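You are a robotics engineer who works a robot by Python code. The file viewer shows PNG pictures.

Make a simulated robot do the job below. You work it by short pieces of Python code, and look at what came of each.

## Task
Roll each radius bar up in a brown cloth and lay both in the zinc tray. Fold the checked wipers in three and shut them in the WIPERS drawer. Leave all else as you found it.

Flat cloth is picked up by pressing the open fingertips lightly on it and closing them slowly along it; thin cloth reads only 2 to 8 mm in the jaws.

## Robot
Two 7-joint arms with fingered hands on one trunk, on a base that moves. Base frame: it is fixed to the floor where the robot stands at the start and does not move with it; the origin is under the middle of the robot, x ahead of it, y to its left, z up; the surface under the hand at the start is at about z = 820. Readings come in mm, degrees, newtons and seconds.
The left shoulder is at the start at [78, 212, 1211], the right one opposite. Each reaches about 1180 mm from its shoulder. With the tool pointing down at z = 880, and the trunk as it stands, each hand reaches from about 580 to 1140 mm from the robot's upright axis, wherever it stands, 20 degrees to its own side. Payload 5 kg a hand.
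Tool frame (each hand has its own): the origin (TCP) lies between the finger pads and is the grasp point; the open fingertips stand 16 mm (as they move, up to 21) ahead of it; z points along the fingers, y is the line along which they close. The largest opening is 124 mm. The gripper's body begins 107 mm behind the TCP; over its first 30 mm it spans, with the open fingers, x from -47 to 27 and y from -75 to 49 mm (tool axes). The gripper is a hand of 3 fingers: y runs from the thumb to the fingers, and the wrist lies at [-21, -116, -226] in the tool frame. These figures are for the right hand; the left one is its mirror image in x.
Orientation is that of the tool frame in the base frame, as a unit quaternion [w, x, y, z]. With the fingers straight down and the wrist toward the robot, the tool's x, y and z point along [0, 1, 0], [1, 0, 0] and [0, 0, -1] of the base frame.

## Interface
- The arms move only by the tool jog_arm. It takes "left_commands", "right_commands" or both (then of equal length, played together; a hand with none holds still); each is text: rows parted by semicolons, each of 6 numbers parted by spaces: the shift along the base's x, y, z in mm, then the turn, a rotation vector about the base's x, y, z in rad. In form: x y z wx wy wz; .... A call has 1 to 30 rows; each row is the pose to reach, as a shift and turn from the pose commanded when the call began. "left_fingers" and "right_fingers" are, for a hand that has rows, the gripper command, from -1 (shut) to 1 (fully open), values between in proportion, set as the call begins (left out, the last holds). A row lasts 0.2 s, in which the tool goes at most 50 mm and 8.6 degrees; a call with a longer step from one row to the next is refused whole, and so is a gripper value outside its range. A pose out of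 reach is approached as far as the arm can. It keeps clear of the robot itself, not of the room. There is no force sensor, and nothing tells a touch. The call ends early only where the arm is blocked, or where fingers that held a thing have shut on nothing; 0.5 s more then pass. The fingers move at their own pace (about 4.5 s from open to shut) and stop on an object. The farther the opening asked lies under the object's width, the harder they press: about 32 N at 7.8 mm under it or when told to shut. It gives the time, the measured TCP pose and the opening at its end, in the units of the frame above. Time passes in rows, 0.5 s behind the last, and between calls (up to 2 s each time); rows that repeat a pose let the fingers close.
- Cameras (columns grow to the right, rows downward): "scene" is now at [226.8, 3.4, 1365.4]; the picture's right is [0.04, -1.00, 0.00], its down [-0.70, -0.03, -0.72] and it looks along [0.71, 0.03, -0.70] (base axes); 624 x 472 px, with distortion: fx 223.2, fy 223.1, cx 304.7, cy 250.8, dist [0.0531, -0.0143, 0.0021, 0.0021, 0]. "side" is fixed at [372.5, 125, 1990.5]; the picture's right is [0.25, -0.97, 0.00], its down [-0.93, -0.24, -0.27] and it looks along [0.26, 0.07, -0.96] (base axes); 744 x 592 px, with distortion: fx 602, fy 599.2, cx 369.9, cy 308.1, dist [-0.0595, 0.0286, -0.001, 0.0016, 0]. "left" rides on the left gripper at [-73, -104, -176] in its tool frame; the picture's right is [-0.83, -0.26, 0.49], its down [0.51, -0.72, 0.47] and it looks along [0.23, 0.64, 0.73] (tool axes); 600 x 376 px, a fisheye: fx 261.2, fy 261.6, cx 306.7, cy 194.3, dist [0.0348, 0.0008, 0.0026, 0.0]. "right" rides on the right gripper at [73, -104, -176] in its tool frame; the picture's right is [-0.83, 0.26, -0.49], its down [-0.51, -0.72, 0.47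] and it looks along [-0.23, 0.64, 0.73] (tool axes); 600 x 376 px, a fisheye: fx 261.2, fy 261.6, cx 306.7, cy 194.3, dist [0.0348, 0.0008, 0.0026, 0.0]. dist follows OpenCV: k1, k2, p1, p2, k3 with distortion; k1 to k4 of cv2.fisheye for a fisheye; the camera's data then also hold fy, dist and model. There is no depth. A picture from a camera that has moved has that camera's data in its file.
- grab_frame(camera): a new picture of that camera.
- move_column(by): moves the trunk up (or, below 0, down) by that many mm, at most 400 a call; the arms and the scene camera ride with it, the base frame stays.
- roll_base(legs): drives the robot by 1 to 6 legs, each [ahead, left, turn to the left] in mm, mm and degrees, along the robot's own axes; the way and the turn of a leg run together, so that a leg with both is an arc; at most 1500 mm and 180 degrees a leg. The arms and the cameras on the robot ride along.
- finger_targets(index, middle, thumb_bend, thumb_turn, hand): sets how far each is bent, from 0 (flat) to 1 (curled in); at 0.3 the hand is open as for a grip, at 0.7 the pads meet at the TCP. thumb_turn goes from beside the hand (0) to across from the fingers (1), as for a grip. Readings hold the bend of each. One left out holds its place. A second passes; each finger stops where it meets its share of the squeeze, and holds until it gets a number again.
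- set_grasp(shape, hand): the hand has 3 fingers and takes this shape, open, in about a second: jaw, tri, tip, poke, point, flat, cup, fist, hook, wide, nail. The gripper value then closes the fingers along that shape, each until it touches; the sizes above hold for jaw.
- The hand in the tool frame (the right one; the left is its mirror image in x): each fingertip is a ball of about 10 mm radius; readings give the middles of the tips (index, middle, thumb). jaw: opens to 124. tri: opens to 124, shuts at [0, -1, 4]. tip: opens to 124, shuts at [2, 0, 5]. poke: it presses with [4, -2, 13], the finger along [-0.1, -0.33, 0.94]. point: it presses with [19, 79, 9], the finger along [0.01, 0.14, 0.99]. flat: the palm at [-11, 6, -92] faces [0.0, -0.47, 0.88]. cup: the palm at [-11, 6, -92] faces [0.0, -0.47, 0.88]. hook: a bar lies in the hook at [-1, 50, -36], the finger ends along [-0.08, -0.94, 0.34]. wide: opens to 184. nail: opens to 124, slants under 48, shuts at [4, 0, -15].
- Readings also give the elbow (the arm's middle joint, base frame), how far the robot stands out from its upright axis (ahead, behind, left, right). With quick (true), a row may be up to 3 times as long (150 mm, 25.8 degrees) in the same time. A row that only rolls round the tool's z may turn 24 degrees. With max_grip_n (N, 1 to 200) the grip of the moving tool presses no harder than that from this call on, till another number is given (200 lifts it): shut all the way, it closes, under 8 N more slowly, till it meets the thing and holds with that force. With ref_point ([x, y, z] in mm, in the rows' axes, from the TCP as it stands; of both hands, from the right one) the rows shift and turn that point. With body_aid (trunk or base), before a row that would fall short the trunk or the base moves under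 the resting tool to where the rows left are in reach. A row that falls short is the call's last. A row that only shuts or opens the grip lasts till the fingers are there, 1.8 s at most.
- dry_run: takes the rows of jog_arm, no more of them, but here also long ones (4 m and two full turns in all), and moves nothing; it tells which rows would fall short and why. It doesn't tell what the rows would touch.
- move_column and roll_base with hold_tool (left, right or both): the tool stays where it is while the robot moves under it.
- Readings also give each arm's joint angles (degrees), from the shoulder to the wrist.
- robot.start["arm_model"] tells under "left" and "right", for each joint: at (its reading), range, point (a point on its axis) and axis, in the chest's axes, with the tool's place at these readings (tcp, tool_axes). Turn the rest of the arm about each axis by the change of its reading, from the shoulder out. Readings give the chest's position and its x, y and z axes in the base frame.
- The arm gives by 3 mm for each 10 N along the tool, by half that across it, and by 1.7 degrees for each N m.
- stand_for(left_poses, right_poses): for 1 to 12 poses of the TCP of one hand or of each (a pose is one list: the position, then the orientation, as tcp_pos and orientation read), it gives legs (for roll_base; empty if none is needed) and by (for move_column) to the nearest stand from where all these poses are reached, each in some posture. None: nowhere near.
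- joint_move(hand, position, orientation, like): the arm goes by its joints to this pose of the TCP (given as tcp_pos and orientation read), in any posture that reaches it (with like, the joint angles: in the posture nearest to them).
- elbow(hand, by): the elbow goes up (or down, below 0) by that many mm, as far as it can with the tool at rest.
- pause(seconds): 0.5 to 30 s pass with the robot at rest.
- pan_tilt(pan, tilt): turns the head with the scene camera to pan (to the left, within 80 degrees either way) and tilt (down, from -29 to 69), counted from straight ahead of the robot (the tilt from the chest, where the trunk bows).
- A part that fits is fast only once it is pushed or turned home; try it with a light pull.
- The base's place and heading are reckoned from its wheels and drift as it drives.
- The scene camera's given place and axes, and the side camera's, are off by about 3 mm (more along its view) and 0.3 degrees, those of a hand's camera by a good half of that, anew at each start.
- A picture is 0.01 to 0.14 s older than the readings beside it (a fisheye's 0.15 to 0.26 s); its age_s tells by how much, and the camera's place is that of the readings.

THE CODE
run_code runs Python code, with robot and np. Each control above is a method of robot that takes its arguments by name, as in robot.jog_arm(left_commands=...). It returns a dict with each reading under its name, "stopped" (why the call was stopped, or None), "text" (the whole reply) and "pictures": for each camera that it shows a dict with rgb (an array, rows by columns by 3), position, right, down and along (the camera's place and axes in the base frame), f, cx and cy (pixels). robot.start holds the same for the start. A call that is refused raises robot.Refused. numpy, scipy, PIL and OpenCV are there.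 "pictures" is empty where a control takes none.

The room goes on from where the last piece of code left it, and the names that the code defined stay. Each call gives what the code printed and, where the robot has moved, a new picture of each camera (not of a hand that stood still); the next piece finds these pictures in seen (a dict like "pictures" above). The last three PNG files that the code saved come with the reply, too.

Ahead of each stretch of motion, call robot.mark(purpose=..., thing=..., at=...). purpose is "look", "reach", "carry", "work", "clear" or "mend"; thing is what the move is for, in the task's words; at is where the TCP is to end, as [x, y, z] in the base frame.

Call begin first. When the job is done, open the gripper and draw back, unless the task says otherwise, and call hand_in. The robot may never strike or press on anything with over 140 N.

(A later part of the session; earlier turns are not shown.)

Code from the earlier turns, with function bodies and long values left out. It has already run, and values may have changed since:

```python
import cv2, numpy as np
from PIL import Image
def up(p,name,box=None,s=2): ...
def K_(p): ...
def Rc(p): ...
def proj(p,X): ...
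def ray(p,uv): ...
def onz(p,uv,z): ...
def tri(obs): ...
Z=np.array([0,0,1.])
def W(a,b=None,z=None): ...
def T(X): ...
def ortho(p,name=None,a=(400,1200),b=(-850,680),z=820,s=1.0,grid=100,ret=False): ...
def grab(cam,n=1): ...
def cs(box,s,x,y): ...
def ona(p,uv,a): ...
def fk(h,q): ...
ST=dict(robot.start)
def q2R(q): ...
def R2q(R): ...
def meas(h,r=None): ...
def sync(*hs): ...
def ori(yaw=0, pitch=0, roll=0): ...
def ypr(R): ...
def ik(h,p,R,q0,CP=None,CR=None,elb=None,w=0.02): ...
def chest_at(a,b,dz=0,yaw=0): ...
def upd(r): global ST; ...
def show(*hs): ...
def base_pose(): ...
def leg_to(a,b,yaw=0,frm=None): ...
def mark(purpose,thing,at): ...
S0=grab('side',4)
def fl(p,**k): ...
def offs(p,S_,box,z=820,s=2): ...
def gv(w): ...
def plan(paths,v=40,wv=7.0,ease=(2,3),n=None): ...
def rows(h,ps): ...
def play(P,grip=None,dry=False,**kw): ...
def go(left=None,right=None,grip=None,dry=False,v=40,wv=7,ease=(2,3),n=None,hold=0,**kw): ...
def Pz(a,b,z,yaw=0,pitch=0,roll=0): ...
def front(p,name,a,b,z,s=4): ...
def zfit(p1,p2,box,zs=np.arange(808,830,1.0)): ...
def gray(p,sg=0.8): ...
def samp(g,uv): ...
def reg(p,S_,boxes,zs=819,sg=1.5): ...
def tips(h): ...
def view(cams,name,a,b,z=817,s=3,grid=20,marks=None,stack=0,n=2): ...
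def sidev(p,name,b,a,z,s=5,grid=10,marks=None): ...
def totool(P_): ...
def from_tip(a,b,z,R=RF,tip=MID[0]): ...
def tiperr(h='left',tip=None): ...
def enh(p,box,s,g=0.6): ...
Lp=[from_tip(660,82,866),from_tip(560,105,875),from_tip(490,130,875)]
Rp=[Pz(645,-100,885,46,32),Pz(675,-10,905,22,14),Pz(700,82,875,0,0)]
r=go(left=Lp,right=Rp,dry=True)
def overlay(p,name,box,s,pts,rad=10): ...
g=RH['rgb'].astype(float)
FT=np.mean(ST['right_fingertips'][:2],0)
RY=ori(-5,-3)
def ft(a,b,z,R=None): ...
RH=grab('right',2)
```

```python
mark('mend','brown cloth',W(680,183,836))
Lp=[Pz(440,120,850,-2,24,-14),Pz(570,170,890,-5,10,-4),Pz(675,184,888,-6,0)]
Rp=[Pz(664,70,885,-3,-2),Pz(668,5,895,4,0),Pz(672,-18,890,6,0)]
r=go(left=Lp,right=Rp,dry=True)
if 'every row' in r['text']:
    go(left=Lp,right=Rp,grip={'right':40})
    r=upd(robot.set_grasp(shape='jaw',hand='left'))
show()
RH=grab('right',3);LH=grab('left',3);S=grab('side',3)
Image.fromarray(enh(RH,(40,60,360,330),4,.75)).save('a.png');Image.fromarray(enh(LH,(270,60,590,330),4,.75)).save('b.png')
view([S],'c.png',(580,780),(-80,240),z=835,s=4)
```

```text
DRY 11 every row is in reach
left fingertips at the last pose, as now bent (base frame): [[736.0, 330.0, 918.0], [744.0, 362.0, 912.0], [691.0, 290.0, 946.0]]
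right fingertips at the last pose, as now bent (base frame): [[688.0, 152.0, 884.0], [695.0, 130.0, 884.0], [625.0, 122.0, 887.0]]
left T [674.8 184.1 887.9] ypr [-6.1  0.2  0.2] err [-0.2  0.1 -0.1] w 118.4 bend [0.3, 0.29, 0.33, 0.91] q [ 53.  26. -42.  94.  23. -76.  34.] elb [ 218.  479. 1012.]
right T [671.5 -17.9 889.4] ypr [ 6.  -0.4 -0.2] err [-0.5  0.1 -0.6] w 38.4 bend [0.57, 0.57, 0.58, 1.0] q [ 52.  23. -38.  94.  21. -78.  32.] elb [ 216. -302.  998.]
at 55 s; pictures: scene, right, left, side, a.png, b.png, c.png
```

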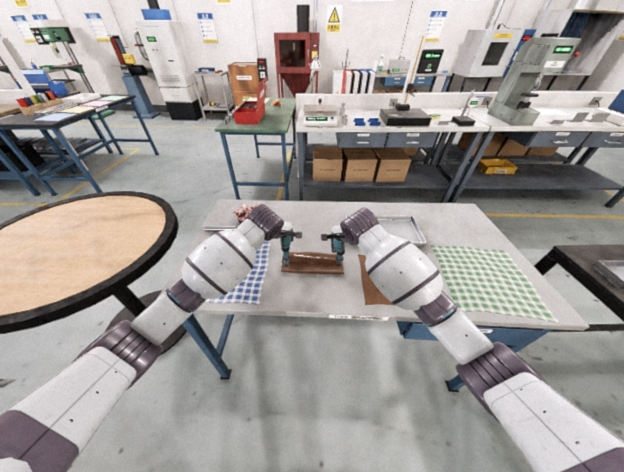

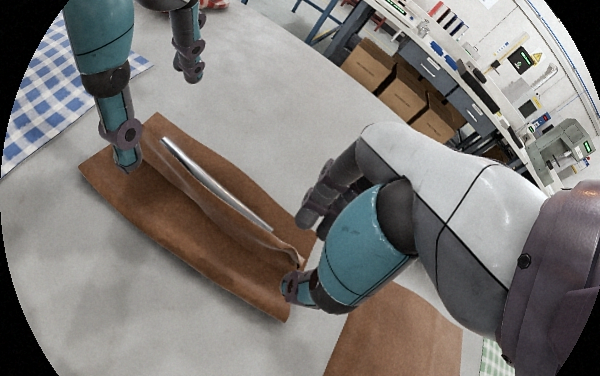

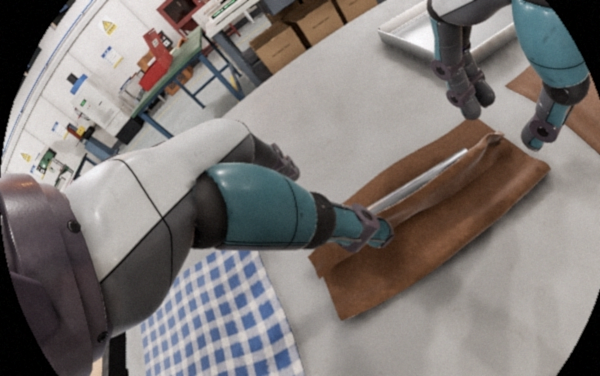

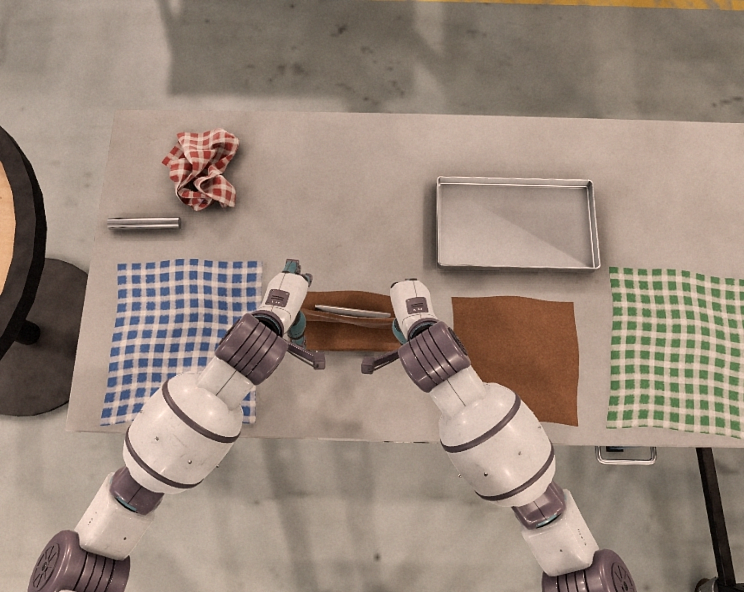

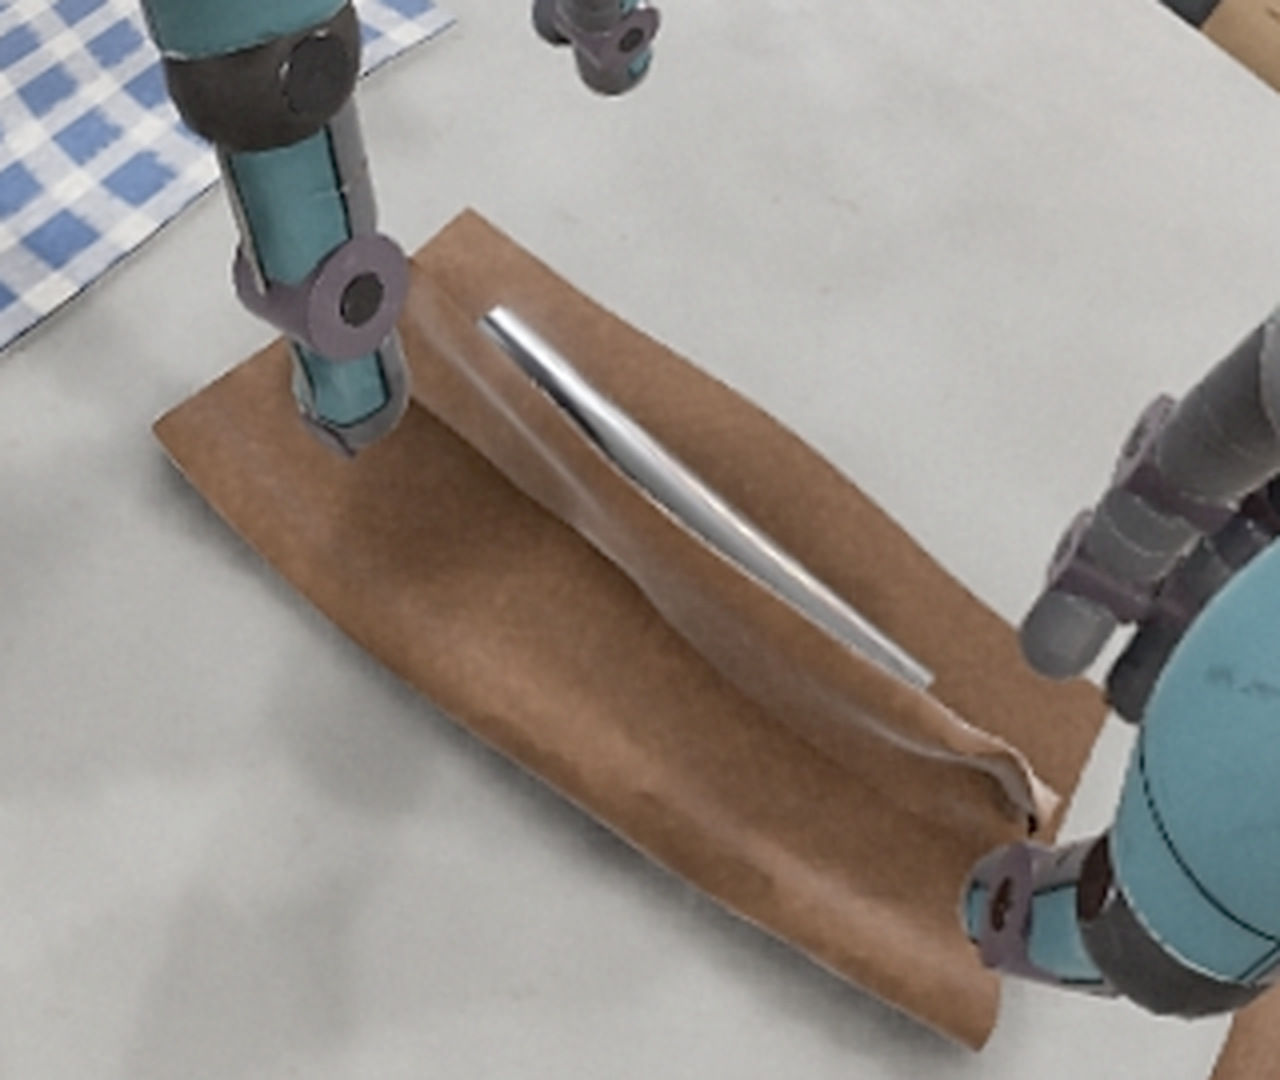

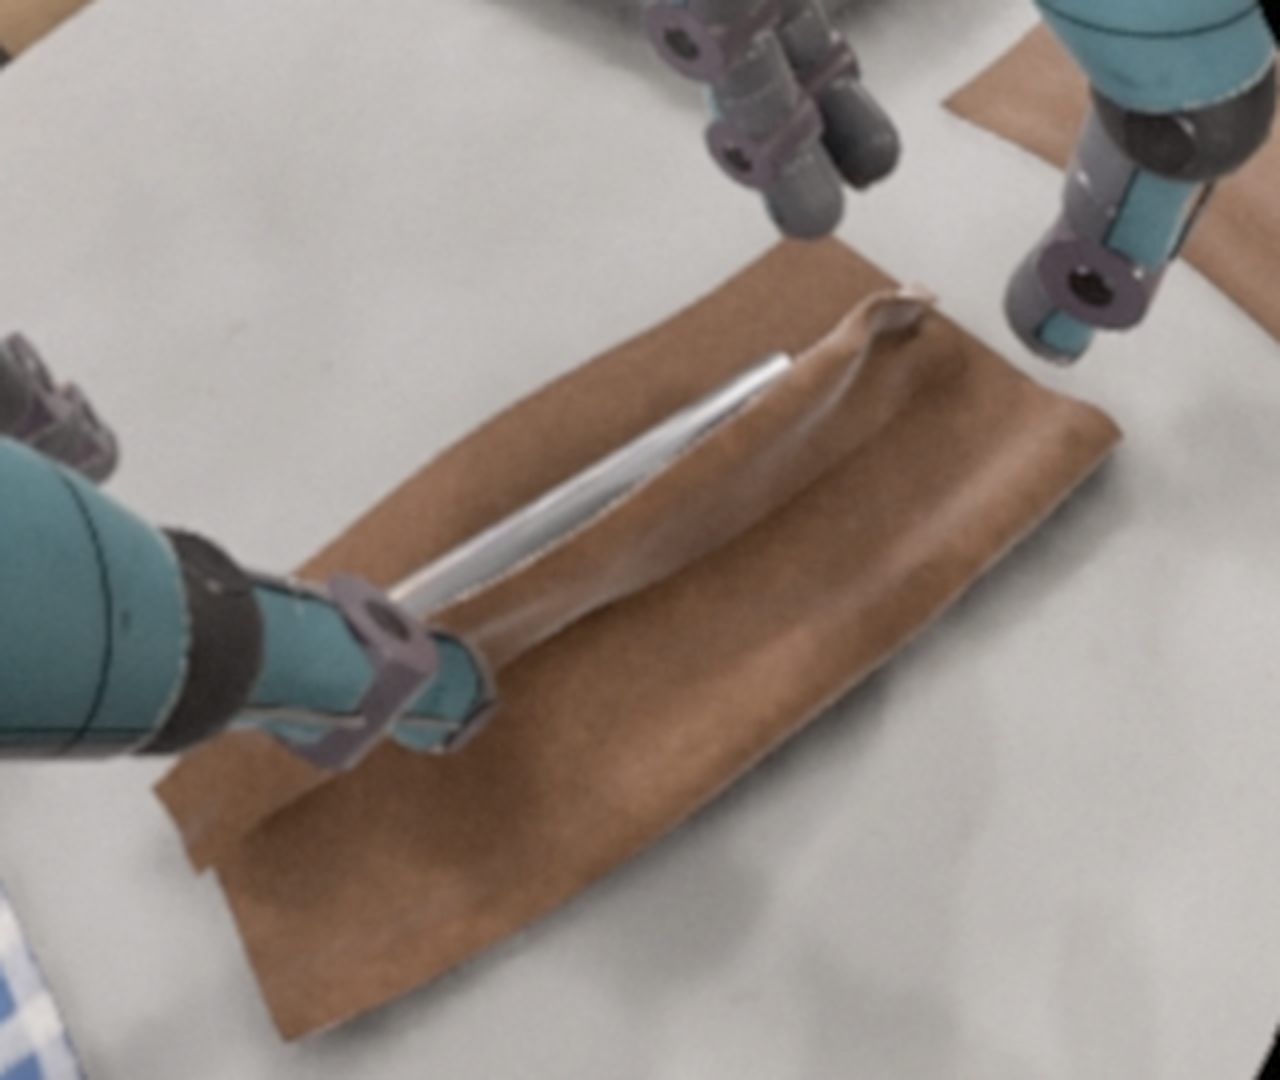

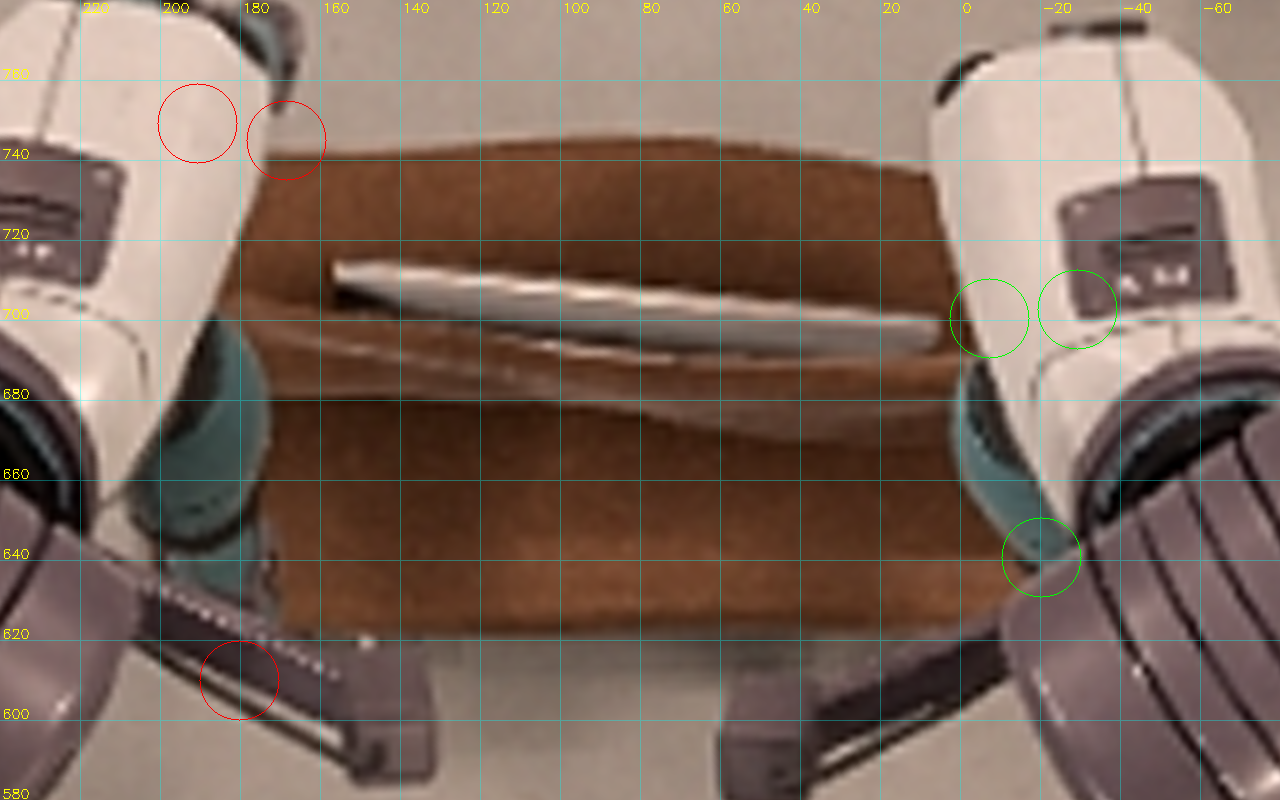

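```python
go(left=[Pz(688,184,875,-6),Pz(690,184,862,-6)],right=[Pz(684,-21,878,6),Pz(686,-21,865,6)],grip={'left':48,'right':44},n=12,ease=(0,1))
go(left=[Pz(690,184,837.5,-6)],right=[Pz(686,-21,840.5,6)],v=12,ease=(1,2))
show()
RH=grab('right',2);LH=grab('left',2)
Image.fromarray(enh(RH,(40,40,360,330),4,.75)).save('a.png');Image.fromarray(enh(LH,(270,40,590,330),4,.75)).save('b.png')
```

```text
left T [690.1 184.1 837.6] ypr [-6.1  0.2  0.2] err [0.1 0.1 0.1] w 45.4 bend [0.55, 0.54, 0.55, 1.0] q [ 52.  24. -42.  88.  22. -70.  33.] elb [ 214.  466. 1001.]
right T [686.  -20.5 839.6] ypr [ 6.  -0.4 -0.2] err [-0.   0.5 -0.9] w 41.9 bend [0.56, 0.56, 0.56, 1.0] q [ 51.  22. -40.  88.  20. -72.  31.] elb [ 210. -294.  991.]
at 59 s; pictures: scene, right, left, side, a.png, b.png
```

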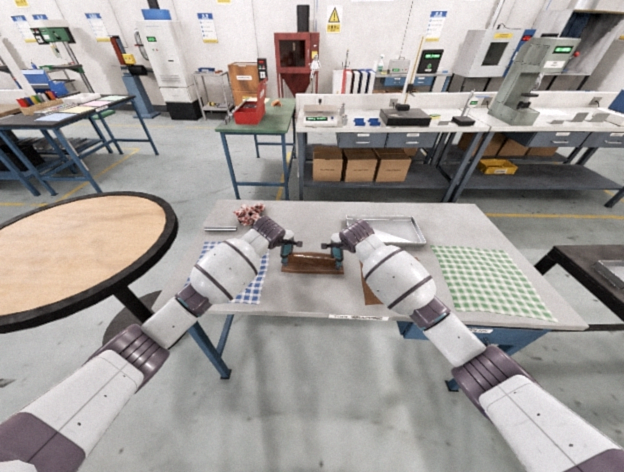

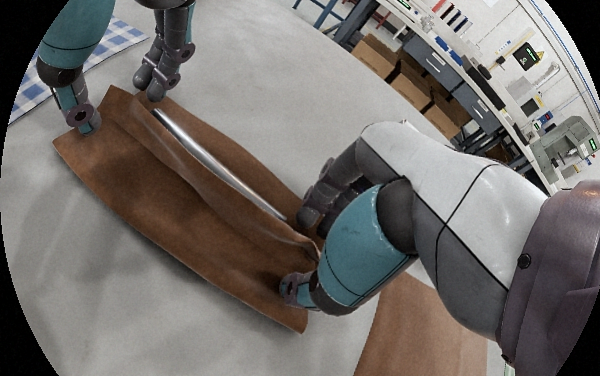

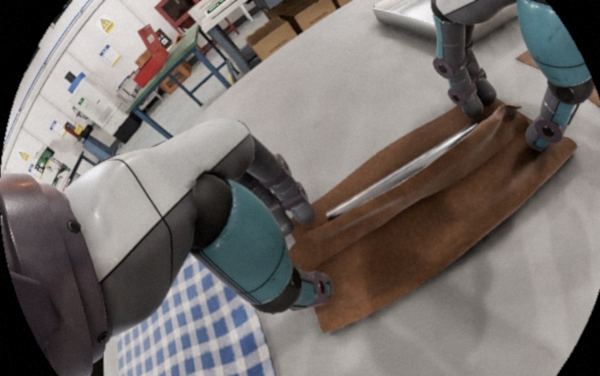

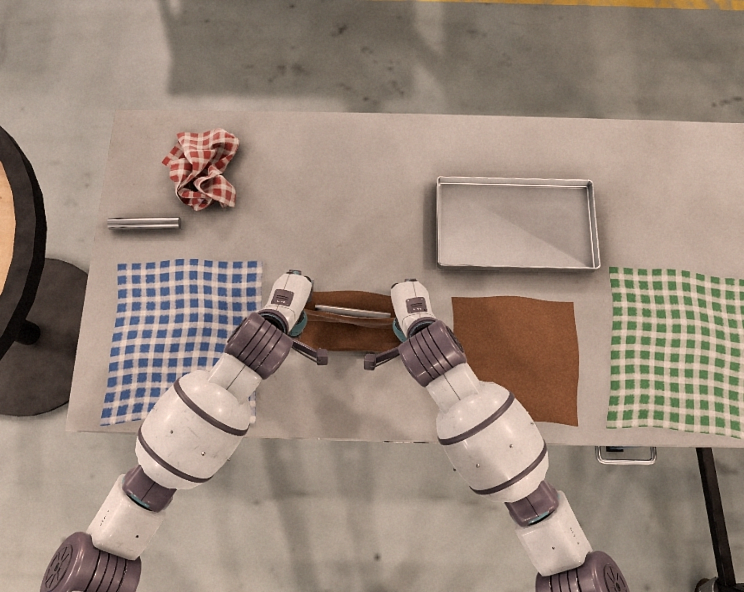

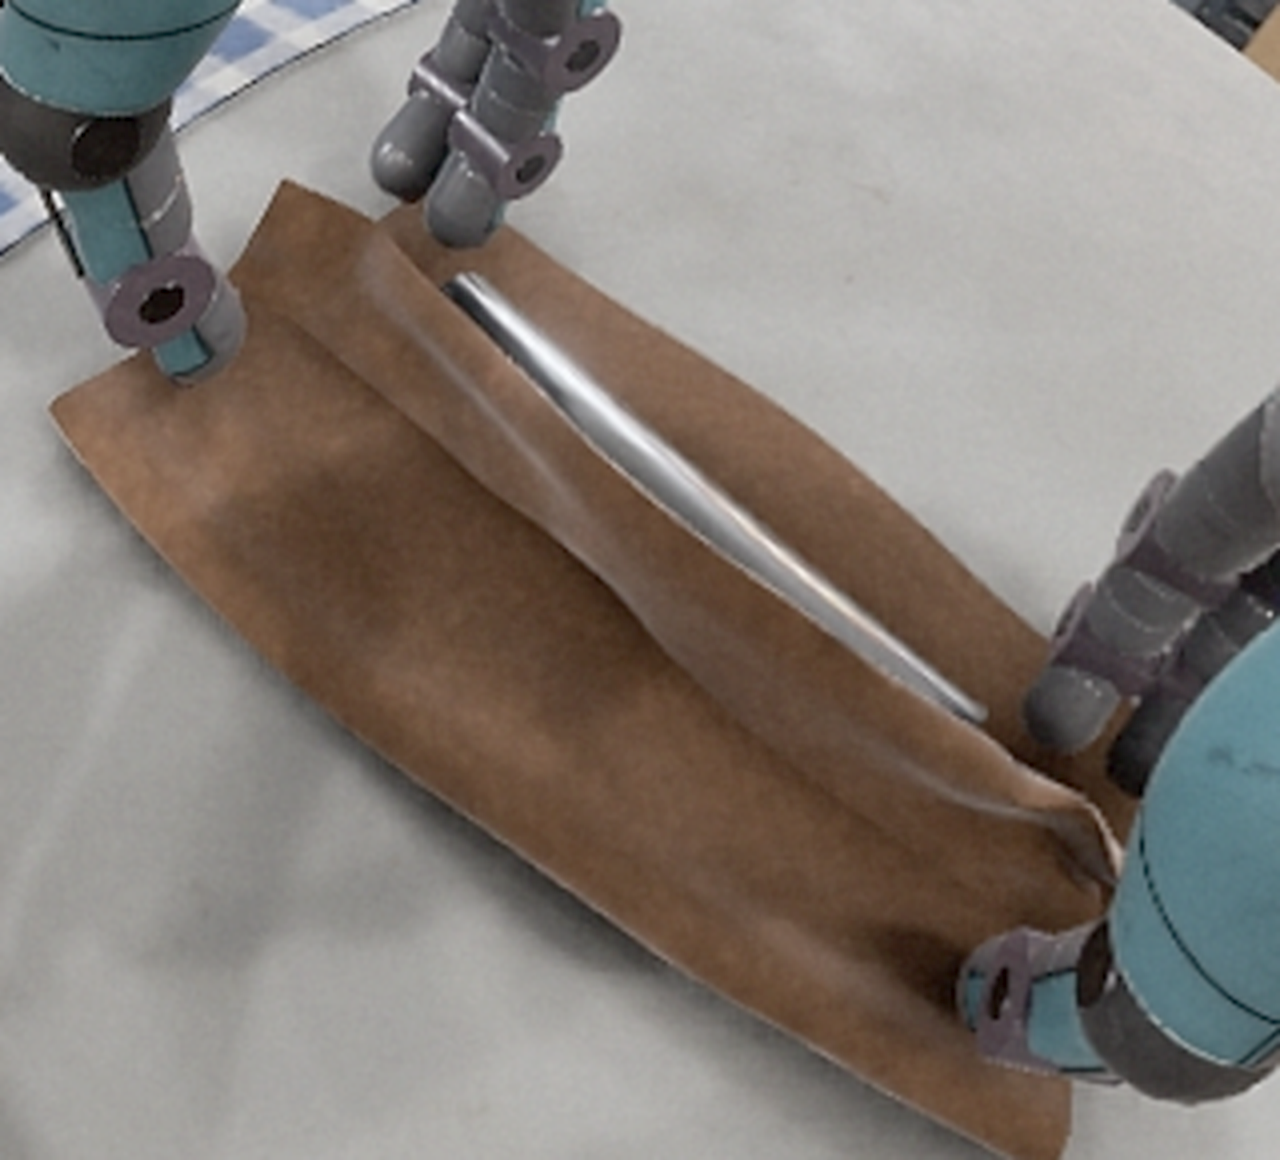

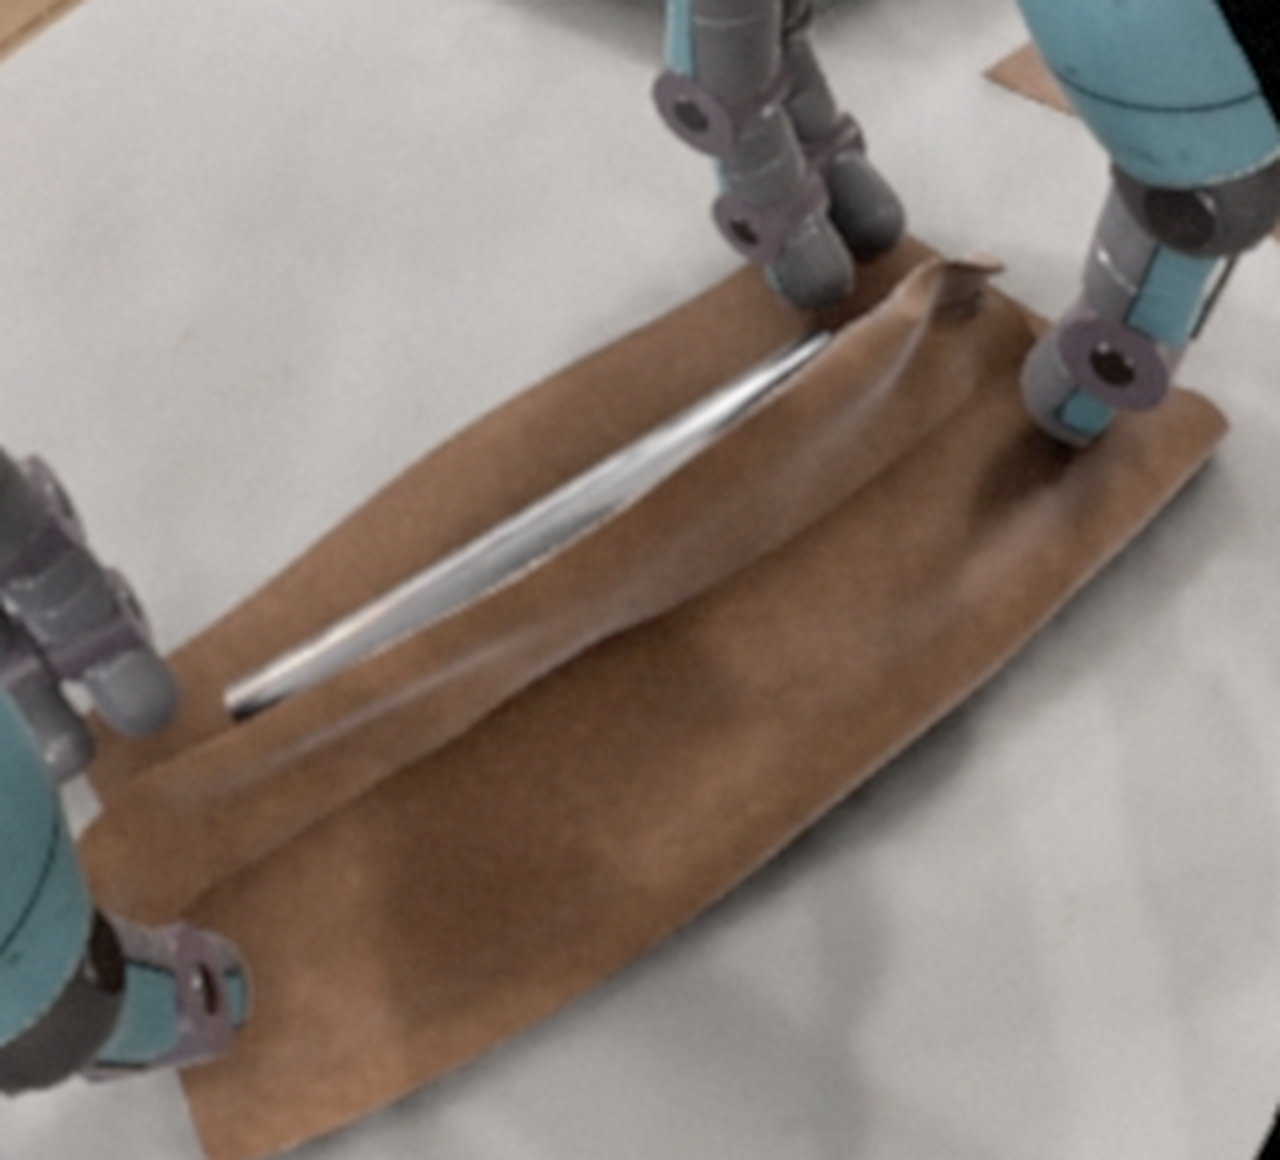

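```python
go(left=[Pz(691,184,837.5,-6)],right=[Pz(686,-21,840.5,6)],grip={'left':0,'right':0},n=9)
show(); print(ST['left_fingertips'],ST['right_fingertips'])
RH=grab('right',2);LH=grab('left',2)
Image.fromarray(enh(RH,(40,40,360,330),4,.75)).save('a.png');Image.fromarray(enh(LH,(270,40,590,330),4,.75)).save('b.png')
```

```text
left T [690.8 183.4 837.5] ypr [-6.   0.2  0.2] err [-0.2 -0.6  0. ] w 0.0 bend [0.69, 0.72, 0.7, 1.0] q [ 52.  24. -42.  88.  22. -70.  33.] elb [ 215.  464. 1001.]
right T [685.8 -20.3 839.6] ypr [ 6.  -0.4 -0.3] err [-0.2  0.7 -0.9] w 0.0 bend [0.7, 0.72, 0.7, 1.0] q [ 51.  22. -40.  88.  20. -72.  31.] elb [ 210. -294.  991.]
[[-9.2, 3.7, 4.6], [16.8, 0.9, 3.4], [2.6, -9.7, 4.6]] [[8.4, 3.9, 5.1], [-15.7, 2.4, 3.8], [-1.5, -10.8, 3.5]]
at 63 s; pictures: scene, right, left, side, a.png, b.png
```

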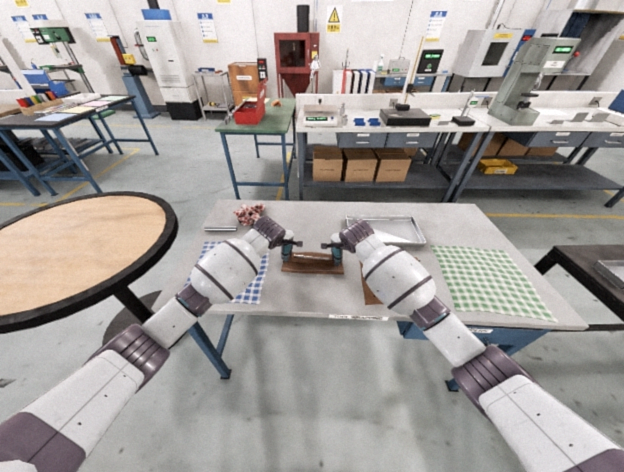

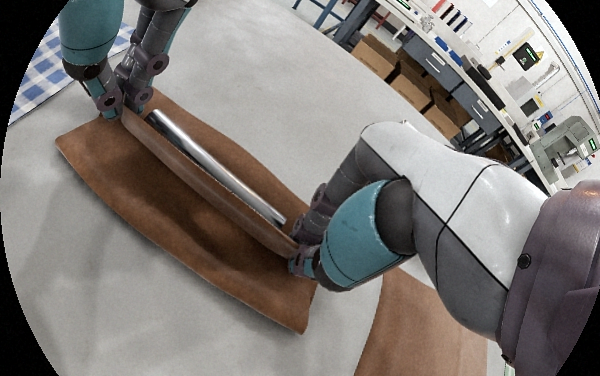

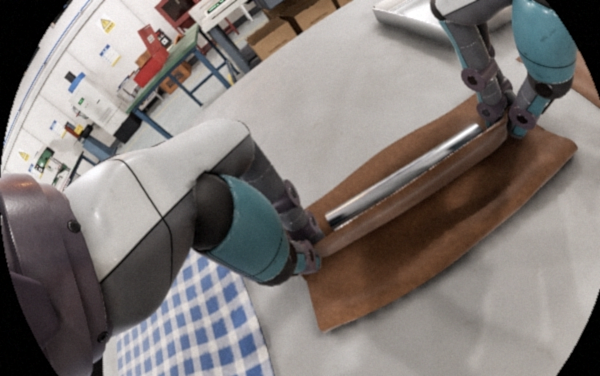

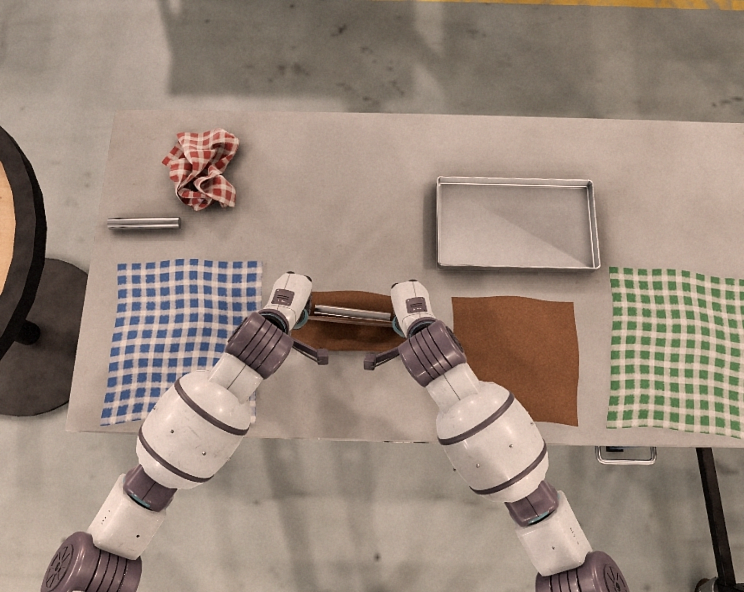

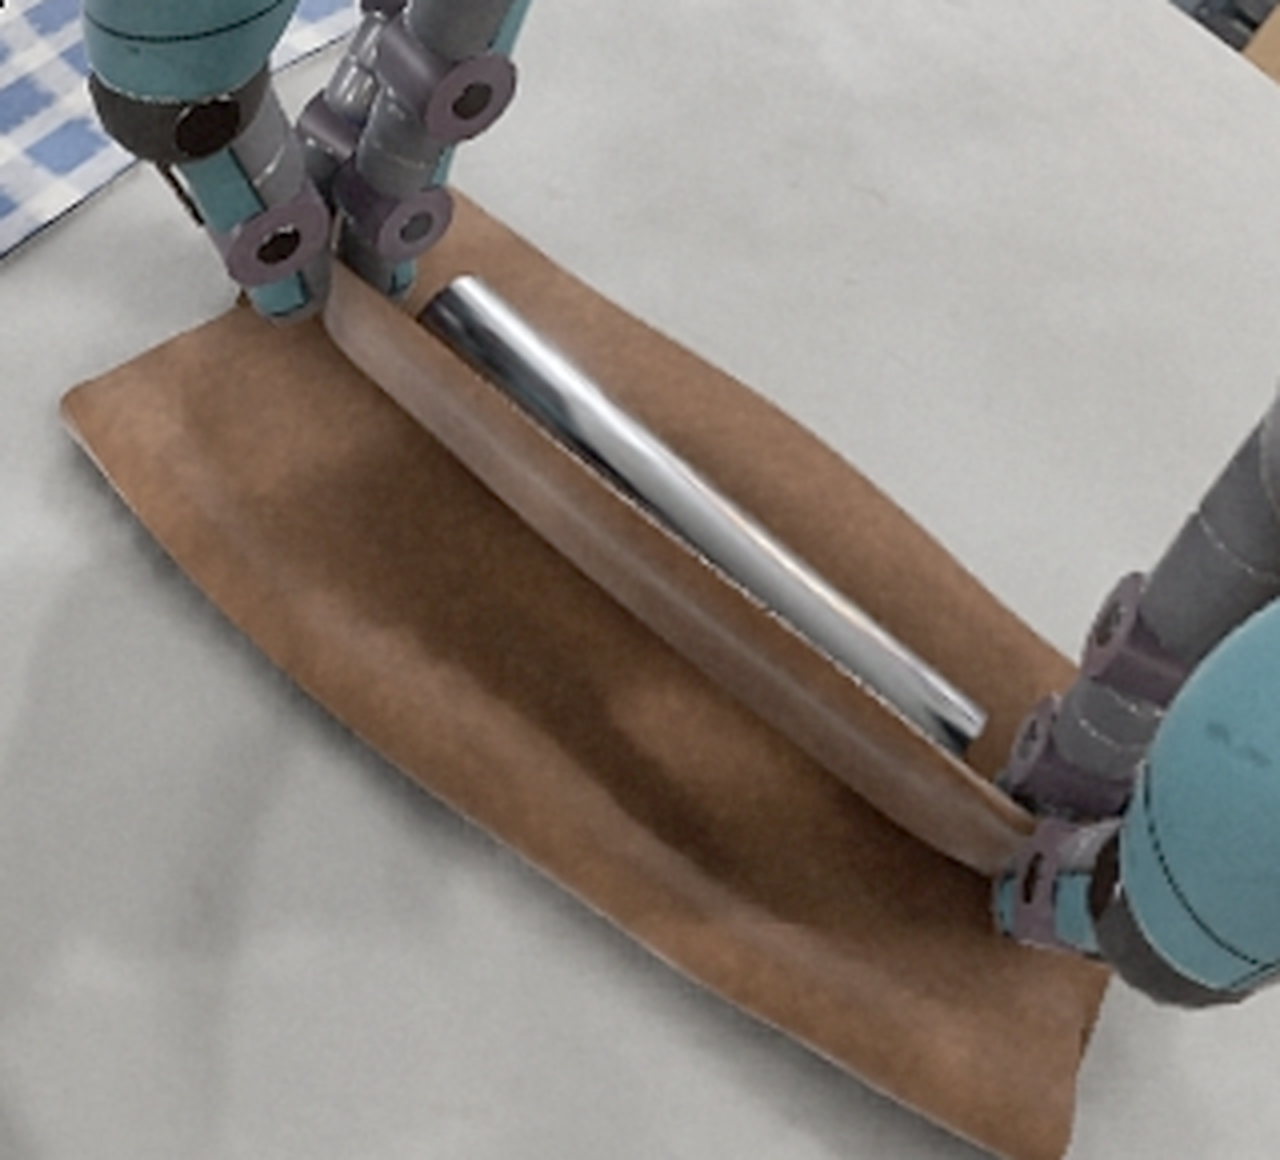

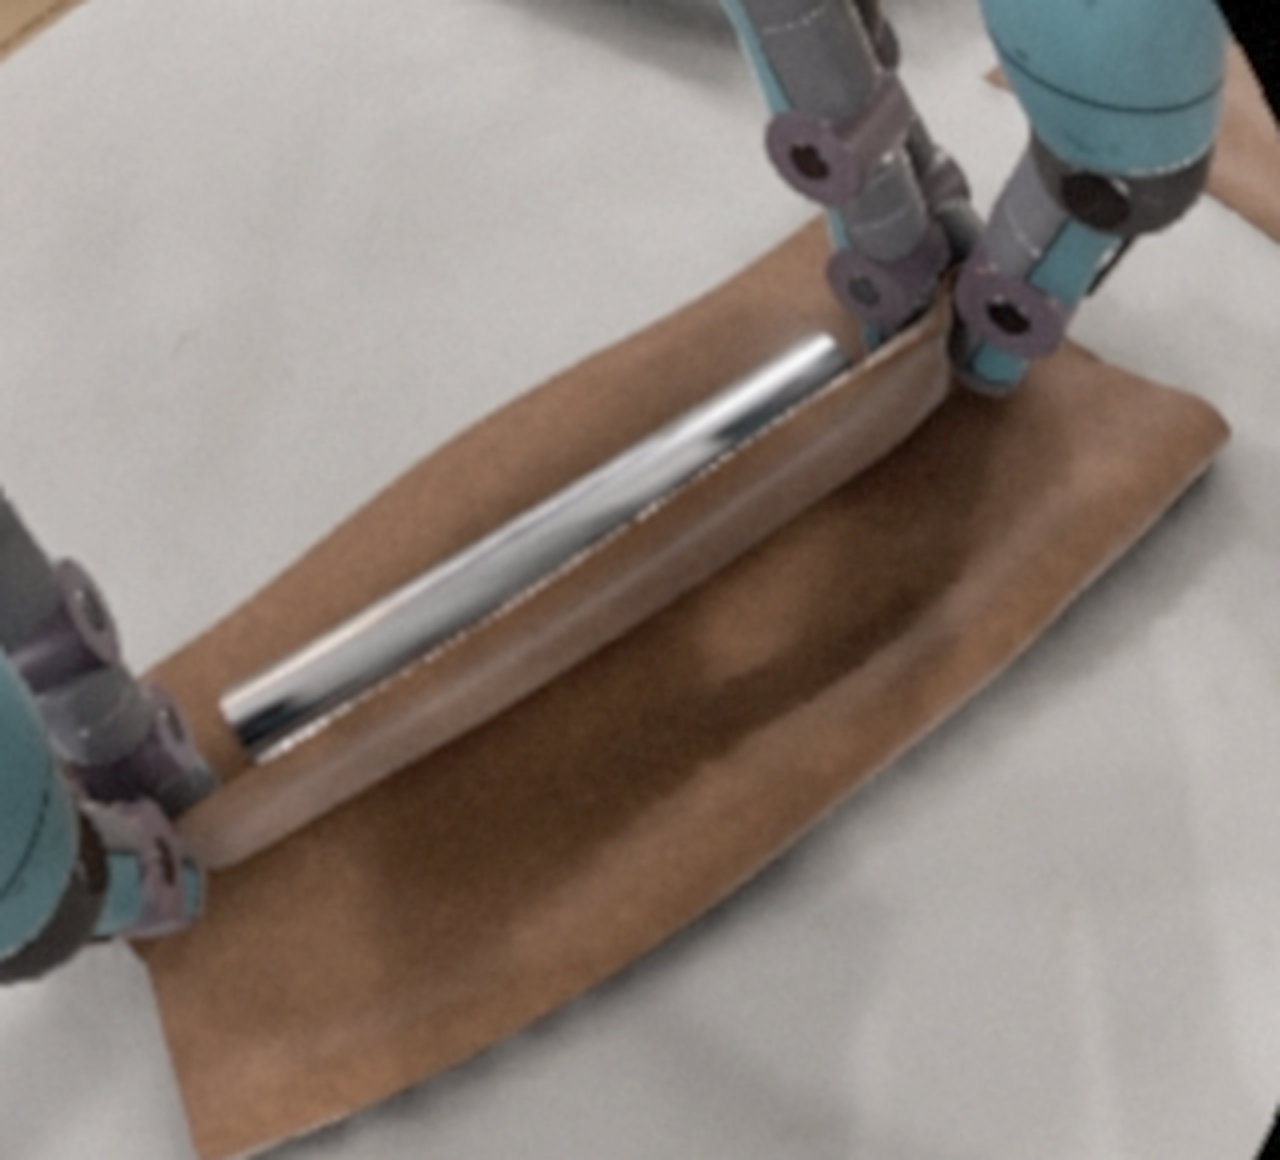

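```python
Lp=[Pz(690,184,858,-6,-3),Pz(705,184,870,-6,-14),Pz(727,184,862,-6,-25),Pz(734,184,841,-6,-30)]
Rp=[Pz(683,-21,861,6,-3),Pz(694,-21,873,6,-14),Pz(714,-21,865,6,-25),Pz(720,-21,844,6,-30)]
r=go(left=Lp,right=Rp,dry=True,v=12,wv=5)
if 'every row' in r['text']: go(left=Lp,right=Rp,v=12,wv=5)
show()
RH=grab('right',2);LH=grab('left',2)
Image.fromarray(enh(RH,(40,40,360,330),4,.75)).save('a.png');Image.fromarray(enh(LH,(270,40,590,330),4,.75)).save('b.png')
view(['side'],'c.png',(580,780),(-80,240),z=835,s=4)
```

```text
DRY 11 every row is in reach
left fingertips at the last pose, as now bent (base frame): [[676.0, 336.0, 835.0], [670.0, 361.0, 837.0], [663.0, 345.0, 842.0]]
right fingertips at the last pose, as now bent (base frame): [[704.0, 150.0, 837.0], [711.0, 126.0, 839.0], [695.0, 137.0, 845.0]]
left T [733.6 183.9 840.9] ypr [ -6.  -29.9   0. ] err [-0.4 -0.1 -0.1] w 0.0 bend [0.69, 0.72, 0.7, 1.0] q [ 71.  11. -43.  50.  37. -87.  17.] elb [ 332.  356. 1096.]
right T [720.1 -20.5 843.4] ypr [  5.8 -30.3   0.1] err [ 0.1  0.5 -0.6] w 0.0 bend [0.69, 0.72, 0.7, 1.0] q [ 68.  11. -40.  54.  35. -89.  18.] elb [ 323. -199. 1080.]
at 66 s; pictures: scene, right, left, side, a.png, b.png, c.png
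```

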